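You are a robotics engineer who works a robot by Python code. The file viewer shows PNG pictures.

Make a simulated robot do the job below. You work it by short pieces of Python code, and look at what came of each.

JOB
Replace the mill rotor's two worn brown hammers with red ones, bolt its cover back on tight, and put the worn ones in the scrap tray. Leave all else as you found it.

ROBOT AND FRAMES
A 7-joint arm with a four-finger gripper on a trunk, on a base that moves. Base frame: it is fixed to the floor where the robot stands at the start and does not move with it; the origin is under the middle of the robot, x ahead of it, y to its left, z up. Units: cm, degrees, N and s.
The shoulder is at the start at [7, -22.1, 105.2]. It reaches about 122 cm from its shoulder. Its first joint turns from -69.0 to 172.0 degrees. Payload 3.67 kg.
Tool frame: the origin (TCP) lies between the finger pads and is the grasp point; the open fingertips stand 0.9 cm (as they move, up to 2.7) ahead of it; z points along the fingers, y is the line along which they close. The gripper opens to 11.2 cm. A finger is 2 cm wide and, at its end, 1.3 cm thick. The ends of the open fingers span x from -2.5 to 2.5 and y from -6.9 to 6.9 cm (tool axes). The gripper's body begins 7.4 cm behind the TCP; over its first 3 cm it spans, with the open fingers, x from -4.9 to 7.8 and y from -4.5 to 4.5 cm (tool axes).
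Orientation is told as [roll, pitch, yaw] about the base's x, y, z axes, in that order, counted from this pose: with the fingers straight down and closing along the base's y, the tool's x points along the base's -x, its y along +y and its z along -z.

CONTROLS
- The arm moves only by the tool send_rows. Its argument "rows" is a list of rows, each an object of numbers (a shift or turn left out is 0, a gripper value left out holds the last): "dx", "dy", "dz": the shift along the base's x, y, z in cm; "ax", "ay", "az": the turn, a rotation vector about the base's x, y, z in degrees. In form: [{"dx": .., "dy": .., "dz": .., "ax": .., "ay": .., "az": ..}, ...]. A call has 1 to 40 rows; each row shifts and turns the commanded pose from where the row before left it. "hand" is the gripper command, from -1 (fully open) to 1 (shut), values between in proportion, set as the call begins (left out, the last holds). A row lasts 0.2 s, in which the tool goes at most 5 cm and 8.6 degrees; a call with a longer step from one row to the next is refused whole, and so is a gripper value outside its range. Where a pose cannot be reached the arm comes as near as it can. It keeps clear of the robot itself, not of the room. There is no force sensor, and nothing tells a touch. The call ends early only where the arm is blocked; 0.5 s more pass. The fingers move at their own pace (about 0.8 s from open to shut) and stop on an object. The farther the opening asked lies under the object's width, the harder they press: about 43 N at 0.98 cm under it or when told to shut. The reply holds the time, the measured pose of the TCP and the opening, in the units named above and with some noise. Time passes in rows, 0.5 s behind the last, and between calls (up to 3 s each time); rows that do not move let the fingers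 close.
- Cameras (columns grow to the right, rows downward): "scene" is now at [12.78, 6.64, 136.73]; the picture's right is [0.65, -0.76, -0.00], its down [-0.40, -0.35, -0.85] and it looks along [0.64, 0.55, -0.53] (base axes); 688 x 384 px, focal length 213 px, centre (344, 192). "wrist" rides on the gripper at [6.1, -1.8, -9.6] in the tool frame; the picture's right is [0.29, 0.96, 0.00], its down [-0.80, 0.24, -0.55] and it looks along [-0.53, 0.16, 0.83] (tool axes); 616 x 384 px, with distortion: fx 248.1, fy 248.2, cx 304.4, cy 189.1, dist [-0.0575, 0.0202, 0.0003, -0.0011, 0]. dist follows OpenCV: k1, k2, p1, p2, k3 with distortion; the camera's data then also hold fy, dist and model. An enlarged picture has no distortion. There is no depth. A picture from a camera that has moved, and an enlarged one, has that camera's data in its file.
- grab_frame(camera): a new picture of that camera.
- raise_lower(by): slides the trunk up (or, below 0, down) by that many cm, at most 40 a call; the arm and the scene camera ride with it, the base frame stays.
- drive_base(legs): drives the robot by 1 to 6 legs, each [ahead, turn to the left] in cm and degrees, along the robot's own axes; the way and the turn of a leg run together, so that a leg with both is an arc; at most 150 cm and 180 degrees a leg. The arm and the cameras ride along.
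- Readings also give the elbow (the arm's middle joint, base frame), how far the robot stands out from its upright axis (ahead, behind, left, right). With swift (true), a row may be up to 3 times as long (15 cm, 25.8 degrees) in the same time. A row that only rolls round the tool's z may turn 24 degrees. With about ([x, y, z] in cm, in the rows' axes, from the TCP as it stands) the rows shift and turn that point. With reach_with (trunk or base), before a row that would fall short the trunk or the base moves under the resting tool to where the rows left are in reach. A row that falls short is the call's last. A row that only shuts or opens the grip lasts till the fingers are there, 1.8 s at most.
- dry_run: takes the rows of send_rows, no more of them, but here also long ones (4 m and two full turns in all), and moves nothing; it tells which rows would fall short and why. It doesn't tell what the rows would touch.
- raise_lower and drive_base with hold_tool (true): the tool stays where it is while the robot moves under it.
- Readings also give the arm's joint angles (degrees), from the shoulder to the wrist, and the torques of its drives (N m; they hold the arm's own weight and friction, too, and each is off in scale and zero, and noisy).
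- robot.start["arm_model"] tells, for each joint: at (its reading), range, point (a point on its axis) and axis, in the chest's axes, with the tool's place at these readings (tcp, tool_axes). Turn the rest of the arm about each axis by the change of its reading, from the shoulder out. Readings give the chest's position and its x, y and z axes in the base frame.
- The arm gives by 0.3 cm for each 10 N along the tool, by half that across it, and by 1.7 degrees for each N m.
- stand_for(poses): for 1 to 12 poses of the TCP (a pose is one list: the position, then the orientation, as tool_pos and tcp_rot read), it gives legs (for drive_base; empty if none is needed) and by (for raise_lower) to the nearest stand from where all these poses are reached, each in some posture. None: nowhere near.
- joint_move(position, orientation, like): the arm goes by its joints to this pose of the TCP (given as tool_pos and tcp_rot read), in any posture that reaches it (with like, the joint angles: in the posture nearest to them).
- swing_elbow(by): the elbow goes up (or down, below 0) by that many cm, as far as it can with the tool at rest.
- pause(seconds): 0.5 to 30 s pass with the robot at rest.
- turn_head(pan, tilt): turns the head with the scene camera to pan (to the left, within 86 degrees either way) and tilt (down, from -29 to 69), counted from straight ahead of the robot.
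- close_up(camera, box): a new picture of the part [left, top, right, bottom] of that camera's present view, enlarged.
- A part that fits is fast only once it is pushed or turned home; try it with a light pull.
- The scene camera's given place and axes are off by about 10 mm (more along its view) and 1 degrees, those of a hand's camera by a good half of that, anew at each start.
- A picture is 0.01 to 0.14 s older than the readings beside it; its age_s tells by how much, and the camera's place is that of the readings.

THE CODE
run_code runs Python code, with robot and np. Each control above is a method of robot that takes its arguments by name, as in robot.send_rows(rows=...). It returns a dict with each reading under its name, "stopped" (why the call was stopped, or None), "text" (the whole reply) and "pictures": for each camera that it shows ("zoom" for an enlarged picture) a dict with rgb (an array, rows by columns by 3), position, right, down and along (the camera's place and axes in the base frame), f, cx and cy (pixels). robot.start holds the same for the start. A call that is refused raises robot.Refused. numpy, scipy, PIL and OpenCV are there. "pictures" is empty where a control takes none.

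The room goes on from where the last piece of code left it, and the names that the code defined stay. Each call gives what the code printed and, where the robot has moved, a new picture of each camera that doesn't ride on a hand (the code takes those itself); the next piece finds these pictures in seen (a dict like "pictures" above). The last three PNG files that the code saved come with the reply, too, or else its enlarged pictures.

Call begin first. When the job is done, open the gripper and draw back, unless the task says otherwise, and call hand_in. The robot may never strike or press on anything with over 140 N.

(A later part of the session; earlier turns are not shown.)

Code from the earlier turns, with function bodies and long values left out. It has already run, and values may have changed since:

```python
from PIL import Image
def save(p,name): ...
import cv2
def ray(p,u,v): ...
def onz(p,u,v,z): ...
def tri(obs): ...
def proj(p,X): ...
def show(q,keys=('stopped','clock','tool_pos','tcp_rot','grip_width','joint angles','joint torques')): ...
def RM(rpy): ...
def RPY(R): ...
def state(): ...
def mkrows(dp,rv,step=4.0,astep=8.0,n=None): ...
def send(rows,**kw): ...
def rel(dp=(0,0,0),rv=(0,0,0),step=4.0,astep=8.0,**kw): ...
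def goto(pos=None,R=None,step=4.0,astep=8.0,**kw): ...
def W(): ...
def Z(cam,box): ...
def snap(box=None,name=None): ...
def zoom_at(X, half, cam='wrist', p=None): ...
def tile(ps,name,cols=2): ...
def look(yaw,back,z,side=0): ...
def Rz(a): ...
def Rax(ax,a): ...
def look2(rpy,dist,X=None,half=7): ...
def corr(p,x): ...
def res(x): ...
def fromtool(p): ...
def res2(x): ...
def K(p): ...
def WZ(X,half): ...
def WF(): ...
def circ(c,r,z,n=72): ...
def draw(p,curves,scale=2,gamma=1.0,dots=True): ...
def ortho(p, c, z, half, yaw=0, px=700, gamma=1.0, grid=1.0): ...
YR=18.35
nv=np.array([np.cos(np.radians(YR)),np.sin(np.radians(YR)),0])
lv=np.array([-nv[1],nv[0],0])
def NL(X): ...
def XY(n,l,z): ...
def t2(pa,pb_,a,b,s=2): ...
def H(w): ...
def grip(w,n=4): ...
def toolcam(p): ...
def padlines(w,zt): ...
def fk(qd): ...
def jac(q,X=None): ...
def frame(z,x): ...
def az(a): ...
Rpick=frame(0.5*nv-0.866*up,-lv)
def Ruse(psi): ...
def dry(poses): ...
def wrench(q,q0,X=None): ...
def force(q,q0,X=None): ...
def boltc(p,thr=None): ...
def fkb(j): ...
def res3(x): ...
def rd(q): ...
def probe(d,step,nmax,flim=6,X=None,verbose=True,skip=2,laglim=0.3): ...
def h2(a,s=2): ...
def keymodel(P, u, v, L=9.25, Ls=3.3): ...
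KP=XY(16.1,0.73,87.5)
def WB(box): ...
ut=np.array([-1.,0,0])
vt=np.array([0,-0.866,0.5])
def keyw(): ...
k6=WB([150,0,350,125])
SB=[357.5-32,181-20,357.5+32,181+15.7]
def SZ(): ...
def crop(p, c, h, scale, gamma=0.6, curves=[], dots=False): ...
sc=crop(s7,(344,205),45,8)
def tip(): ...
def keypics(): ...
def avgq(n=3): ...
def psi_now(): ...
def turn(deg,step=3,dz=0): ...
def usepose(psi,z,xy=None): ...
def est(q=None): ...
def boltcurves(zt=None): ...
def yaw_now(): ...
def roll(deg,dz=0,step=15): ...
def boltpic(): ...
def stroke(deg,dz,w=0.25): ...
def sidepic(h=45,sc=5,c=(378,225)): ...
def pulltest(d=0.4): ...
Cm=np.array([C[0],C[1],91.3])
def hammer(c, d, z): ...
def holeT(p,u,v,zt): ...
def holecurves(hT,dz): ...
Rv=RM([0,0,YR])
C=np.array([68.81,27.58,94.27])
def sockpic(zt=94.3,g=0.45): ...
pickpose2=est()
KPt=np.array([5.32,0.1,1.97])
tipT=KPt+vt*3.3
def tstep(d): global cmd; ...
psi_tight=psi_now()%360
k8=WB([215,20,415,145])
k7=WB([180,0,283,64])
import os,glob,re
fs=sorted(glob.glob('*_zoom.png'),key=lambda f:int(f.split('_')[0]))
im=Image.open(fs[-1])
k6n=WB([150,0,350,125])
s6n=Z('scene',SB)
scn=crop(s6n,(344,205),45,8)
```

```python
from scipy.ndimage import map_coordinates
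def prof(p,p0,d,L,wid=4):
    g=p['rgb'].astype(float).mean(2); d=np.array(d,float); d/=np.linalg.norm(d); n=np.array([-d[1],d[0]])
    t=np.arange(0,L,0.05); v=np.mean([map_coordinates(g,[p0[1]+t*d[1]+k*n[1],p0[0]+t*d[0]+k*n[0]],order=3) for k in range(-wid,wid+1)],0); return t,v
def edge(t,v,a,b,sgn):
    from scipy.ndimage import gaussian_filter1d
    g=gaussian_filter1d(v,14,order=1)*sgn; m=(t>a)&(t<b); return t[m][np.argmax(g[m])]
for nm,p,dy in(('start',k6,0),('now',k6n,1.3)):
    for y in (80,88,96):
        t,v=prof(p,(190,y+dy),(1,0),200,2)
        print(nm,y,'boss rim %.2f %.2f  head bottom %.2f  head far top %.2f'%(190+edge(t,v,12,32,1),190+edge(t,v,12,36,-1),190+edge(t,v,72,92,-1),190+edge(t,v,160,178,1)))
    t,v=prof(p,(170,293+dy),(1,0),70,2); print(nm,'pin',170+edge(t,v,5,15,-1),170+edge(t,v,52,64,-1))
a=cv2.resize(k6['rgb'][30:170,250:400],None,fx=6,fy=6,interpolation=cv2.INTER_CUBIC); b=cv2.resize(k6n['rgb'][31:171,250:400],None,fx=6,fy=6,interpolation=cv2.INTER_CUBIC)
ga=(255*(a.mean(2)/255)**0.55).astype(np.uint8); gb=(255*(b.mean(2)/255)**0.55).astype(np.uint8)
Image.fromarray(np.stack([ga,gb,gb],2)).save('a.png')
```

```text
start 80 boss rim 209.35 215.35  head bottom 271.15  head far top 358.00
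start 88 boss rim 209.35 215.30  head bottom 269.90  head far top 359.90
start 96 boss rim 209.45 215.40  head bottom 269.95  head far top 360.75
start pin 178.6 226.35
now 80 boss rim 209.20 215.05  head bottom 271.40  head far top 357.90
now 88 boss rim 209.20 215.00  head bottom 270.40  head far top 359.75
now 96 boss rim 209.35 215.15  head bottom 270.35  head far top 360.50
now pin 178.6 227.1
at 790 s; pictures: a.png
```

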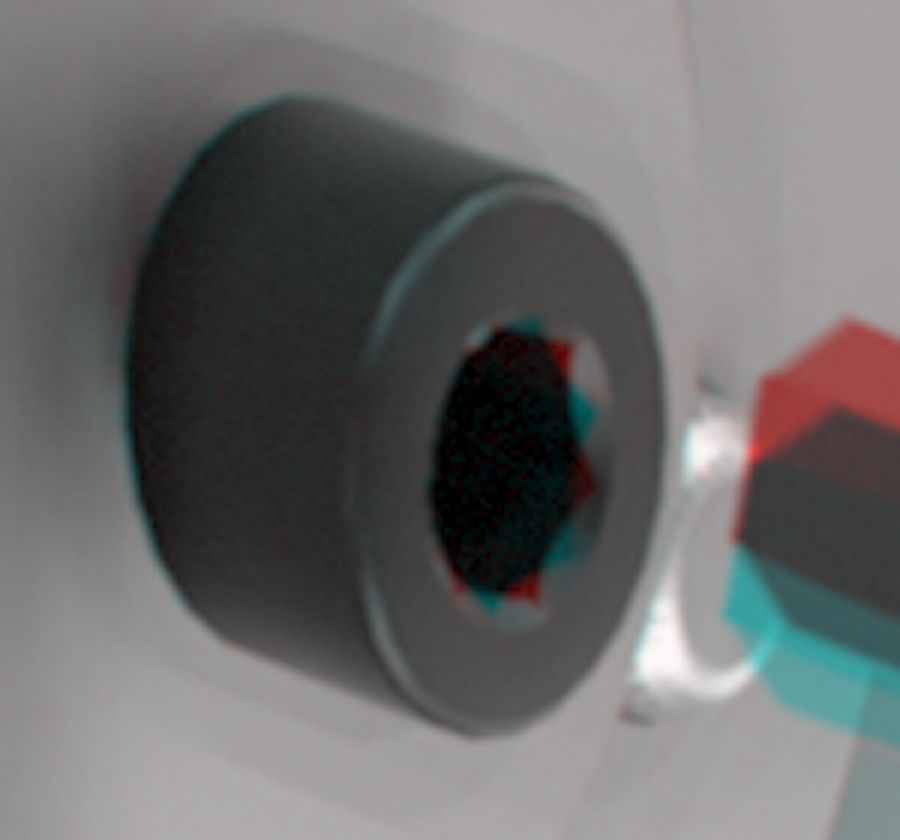

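```python
rel([0,0,9],step=2)
p0,Rp0=pickpose2; Rp0=Rpick
q=goto(p0+[0,0,15],Rp0,astep=6); q=goto(p0+[0,0,3],Rp0); q=goto(p0+[0,0,0.6]-nv*0.08,Rp0,step=1); show(q)
k8=WB([215,20,415,145]); Image.fromarray(draw(k8,keymodel(KP,lv,nv),2,0.7,False)).save('c.png')
```

```text
{'stopped': None, 'clock': 798.2, 'tool_pos': [81.31, 38.14, 89.94], 'tcp_rot': [-30.1, 0.1, 108.5], 'grip_width': 0.65, 'joint angles': [118.9, 30.6, 59.5, 112.1, -103.9, -62.0, -4.6], 'joint torques': [42.77, -0.55, 12.47, -4.92, -0.57, -0.06, -0.34]}
at 798 s; pictures: scene, c.png
```

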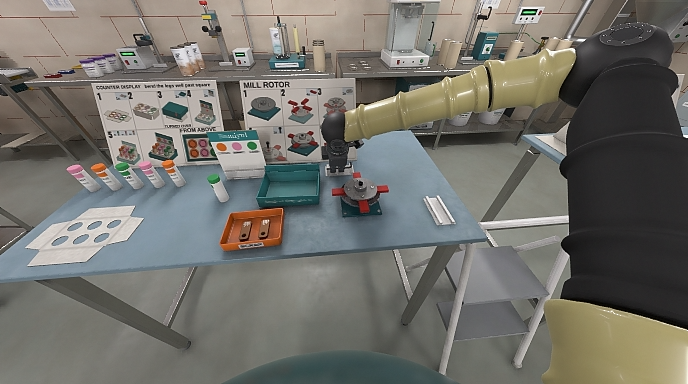

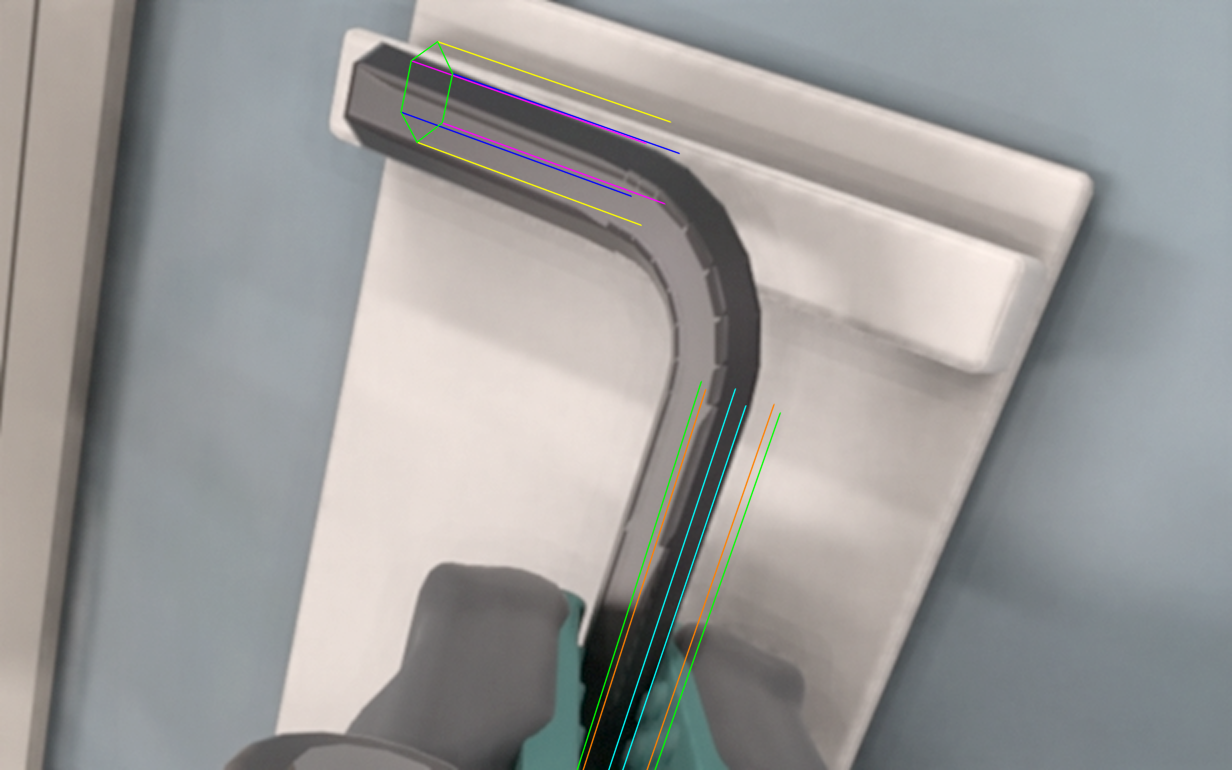

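```python
rel(-lv*0.06-nv*0.05)
lg=probe([0,0,-1],0.12,8,flim=3.5,laglim=0.2,skip=1)
rel([0,0,0.1]); grip(1.1)
k8=WB([215,20,415,145]); Image.fromarray(draw(k8,keymodel(KP,lv,nv),2,0.7,False)).save('a.png')
rel(-Rpick[:,2]*2,step=0.5); 
k8=WB([215,20,415,145]); Image.fromarray(draw(k8,keymodel(KP,lv,nv),2,0.7,False)).save('b.png')
rel([0,0,15])
```

```text
0 [81.23 38.21 89.78] [81.3, 38.05, 89.66] [-30.0, 0.1, 108.6] lag 0.00 F [0. 0. 0.]
1 [81.28 38.19 89.57] [81.34, 38.14, 89.42] [-30.0, 0.1, 108.6] lag -0.09 F [-1.1 -0.3 -0.4]
2 [81.29 38.15 89.37] [81.32, 38.15, 89.31] [-30.0, 0.1, 108.6] lag -0.17 F [ 0.4  0.4 -0.7]
3 [81.33 38.13 89.29] [81.3, 38.19, 89.22] [-30.0, 0.1, 108.6] lag -0.13 F [ 0.7  0.  -0.6]
4 [81.34 38.13 89.19] [81.3, 38.24, 89.21] [-30.1, 0.0, 108.5] lag -0.11 F [-0.6  0.6 -2.6]
5 [81.4  38.13 89.22] [81.3, 38.24, 89.2] [-30.3, -0.1, 108.6] lag 0.03 F [ 0.4  0.5 -6. ]
at 806 s; pictures: scene, a.png, b.png
```

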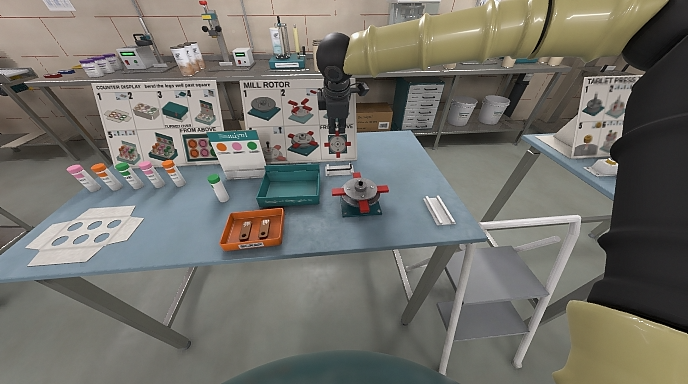

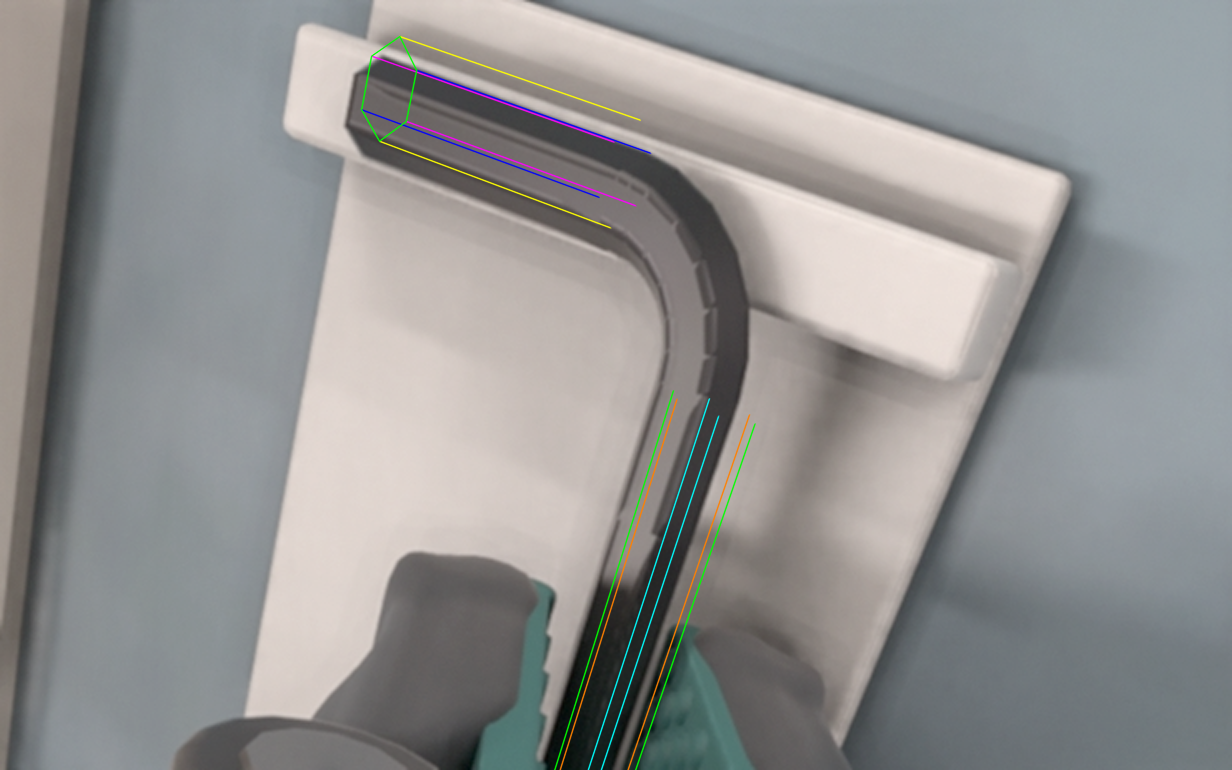

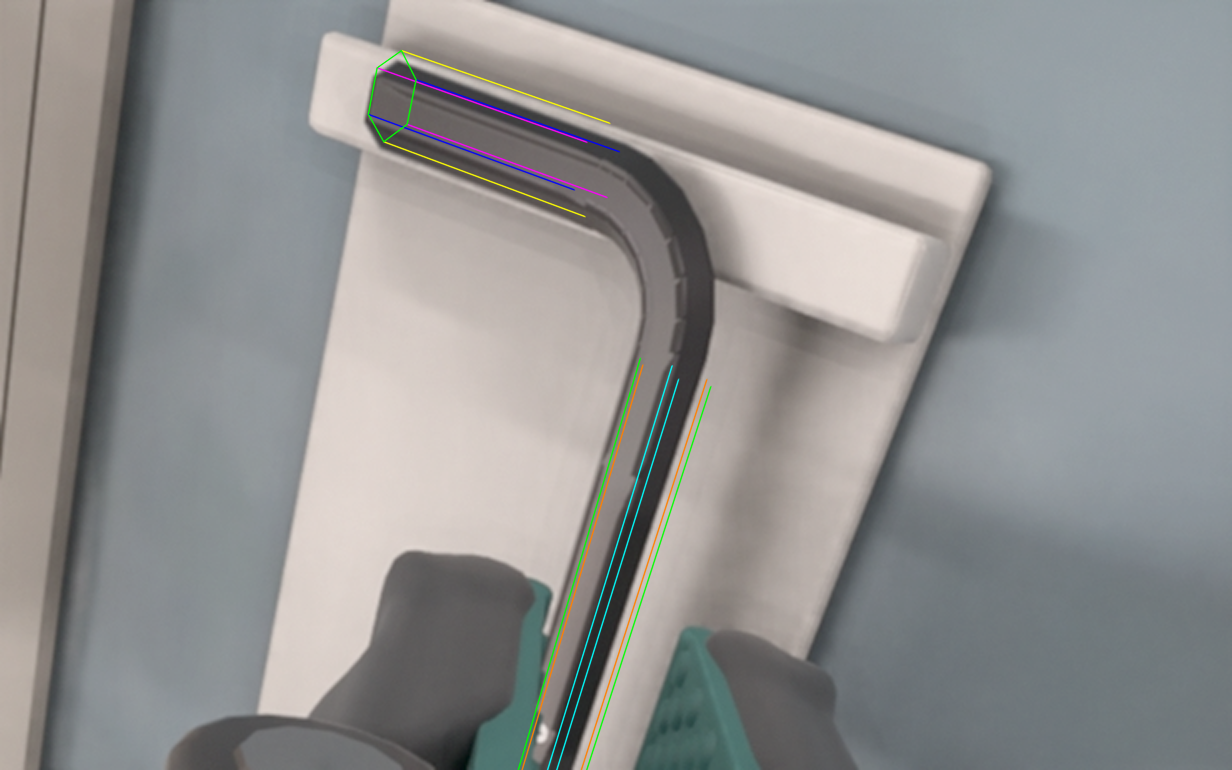

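```python
grip(5.5)
goto([C[0],C[1],105],Rv,astep=7); goto([C[0],C[1],97],Rv,step=2.5); goto([C[0],C[1],95.1],Rv,step=1)
grip(4.0,3); q=grip(2.9,4); show(q)
r=pulltest(0.35)
grip(5.5); rel([0,0,8],step=2); grip(11.2)
look2([0,30,YR],26,X=Cm); r4=WZ(Cm,10); r5=WZ(C,1.0)
Image.fromarray(ortho(r4,C,91.5,10,YR,800,0.8)).save('a.png')
Image.fromarray(ortho(r5,C,C[2],1.0,0,500,0.45,0)).save('b.png')
q=goto([58,14,116],[0,0,YR]); show(q); rd(robot.pause(seconds=3))
Image.fromarray(draw(Z('scene',[205,130,475,270]),[],2,0.9)).save('c.png')
```

```text
{'stopped': None, 'clock': 815.2, 'tool_pos': [68.75, 27.47, 95.1], 'tcp_rot': [-0.1, 0.1, 18.2], 'grip_width': 3.47, 'joint angles': [129.5, 37.9, 57.2, 118.2, -65.0, -71.9, 67.6], 'joint torques': [38.15, -4.18, 12.19, -5.7, -0.29, -0.97, -0.35]}
  pull: rose 0.11 / 0.01 [ 1.3 -1.7  7.2]
to [ 68.936  25.102 105.515]
{'tool_pos': [69.07, 25.32, 105.49], 'tcp_rot': [0.3, 29.7, 18.6], 'joint angles': [128.2, 36.0, 60.8, 101.3, -36.7, -97.8, 54.7]}
{'stopped': None, 'clock': 824.3, 'tool_pos': [58.05, 14.02, 115.95], 'tcp_rot': [0.0, -0.2, 18.2], 'grip_width': 11.16, 'joint angles': [149.5, 54.0, 66.1, 125.6, -48.6, -93.2, 65.8], 'joint torques': [22.68, -12.76, 9.2, -8.79, 0.0, -0.34, -0.19]}
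at 827 s; pictures: scene, a.png, b.png, c.png
```

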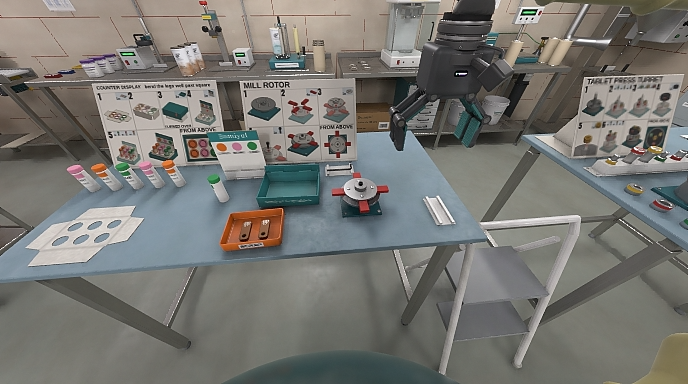

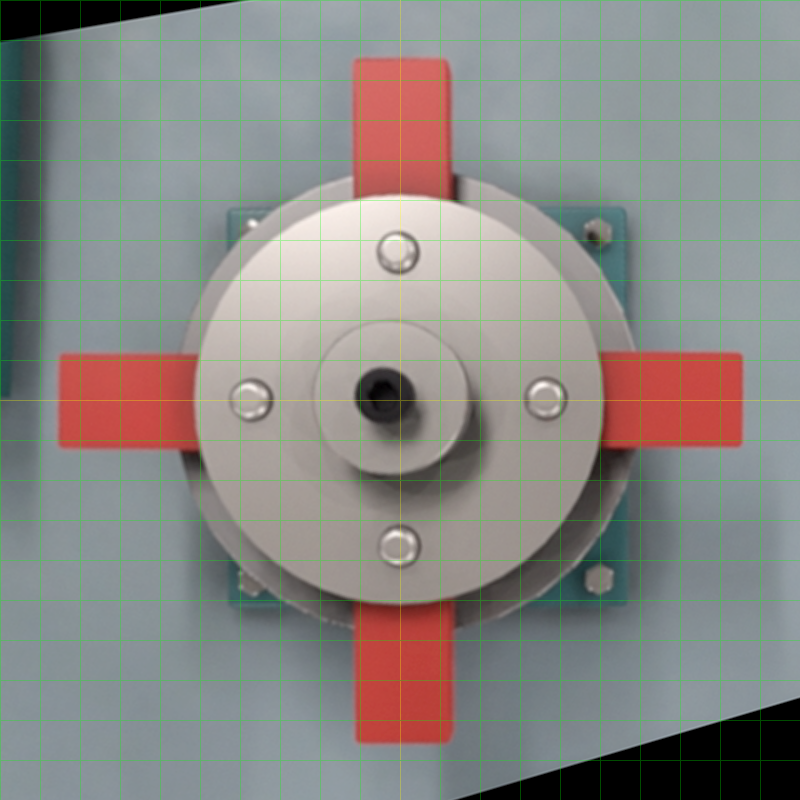

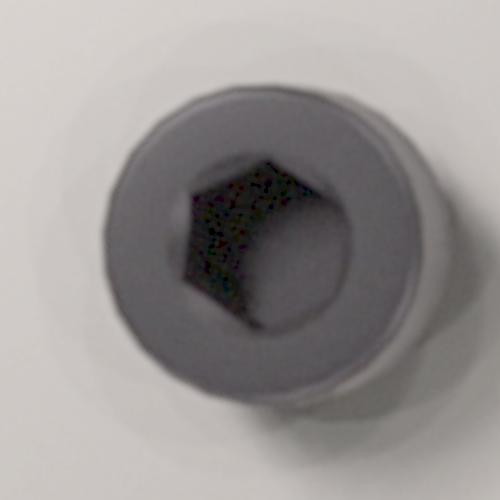

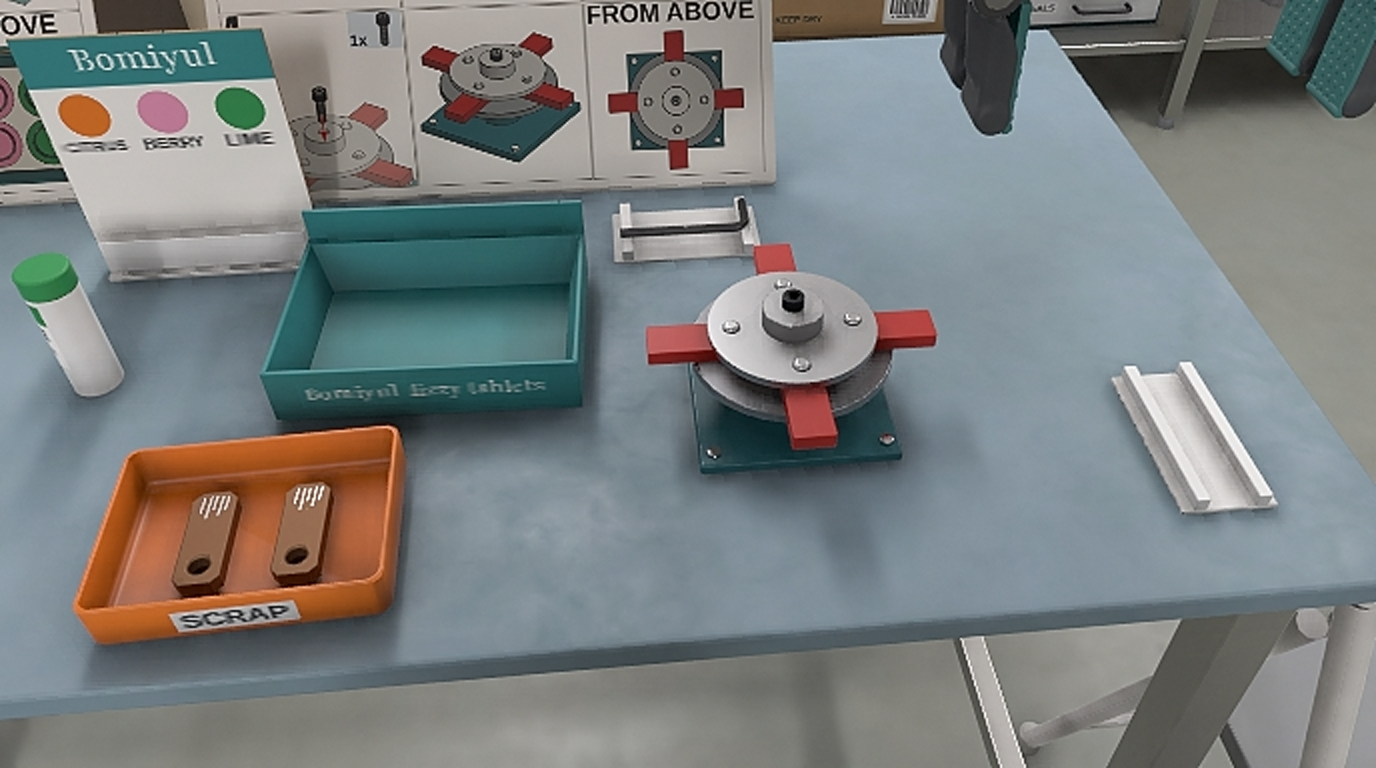

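Request:
hand_in()

```text
Handed in.
```

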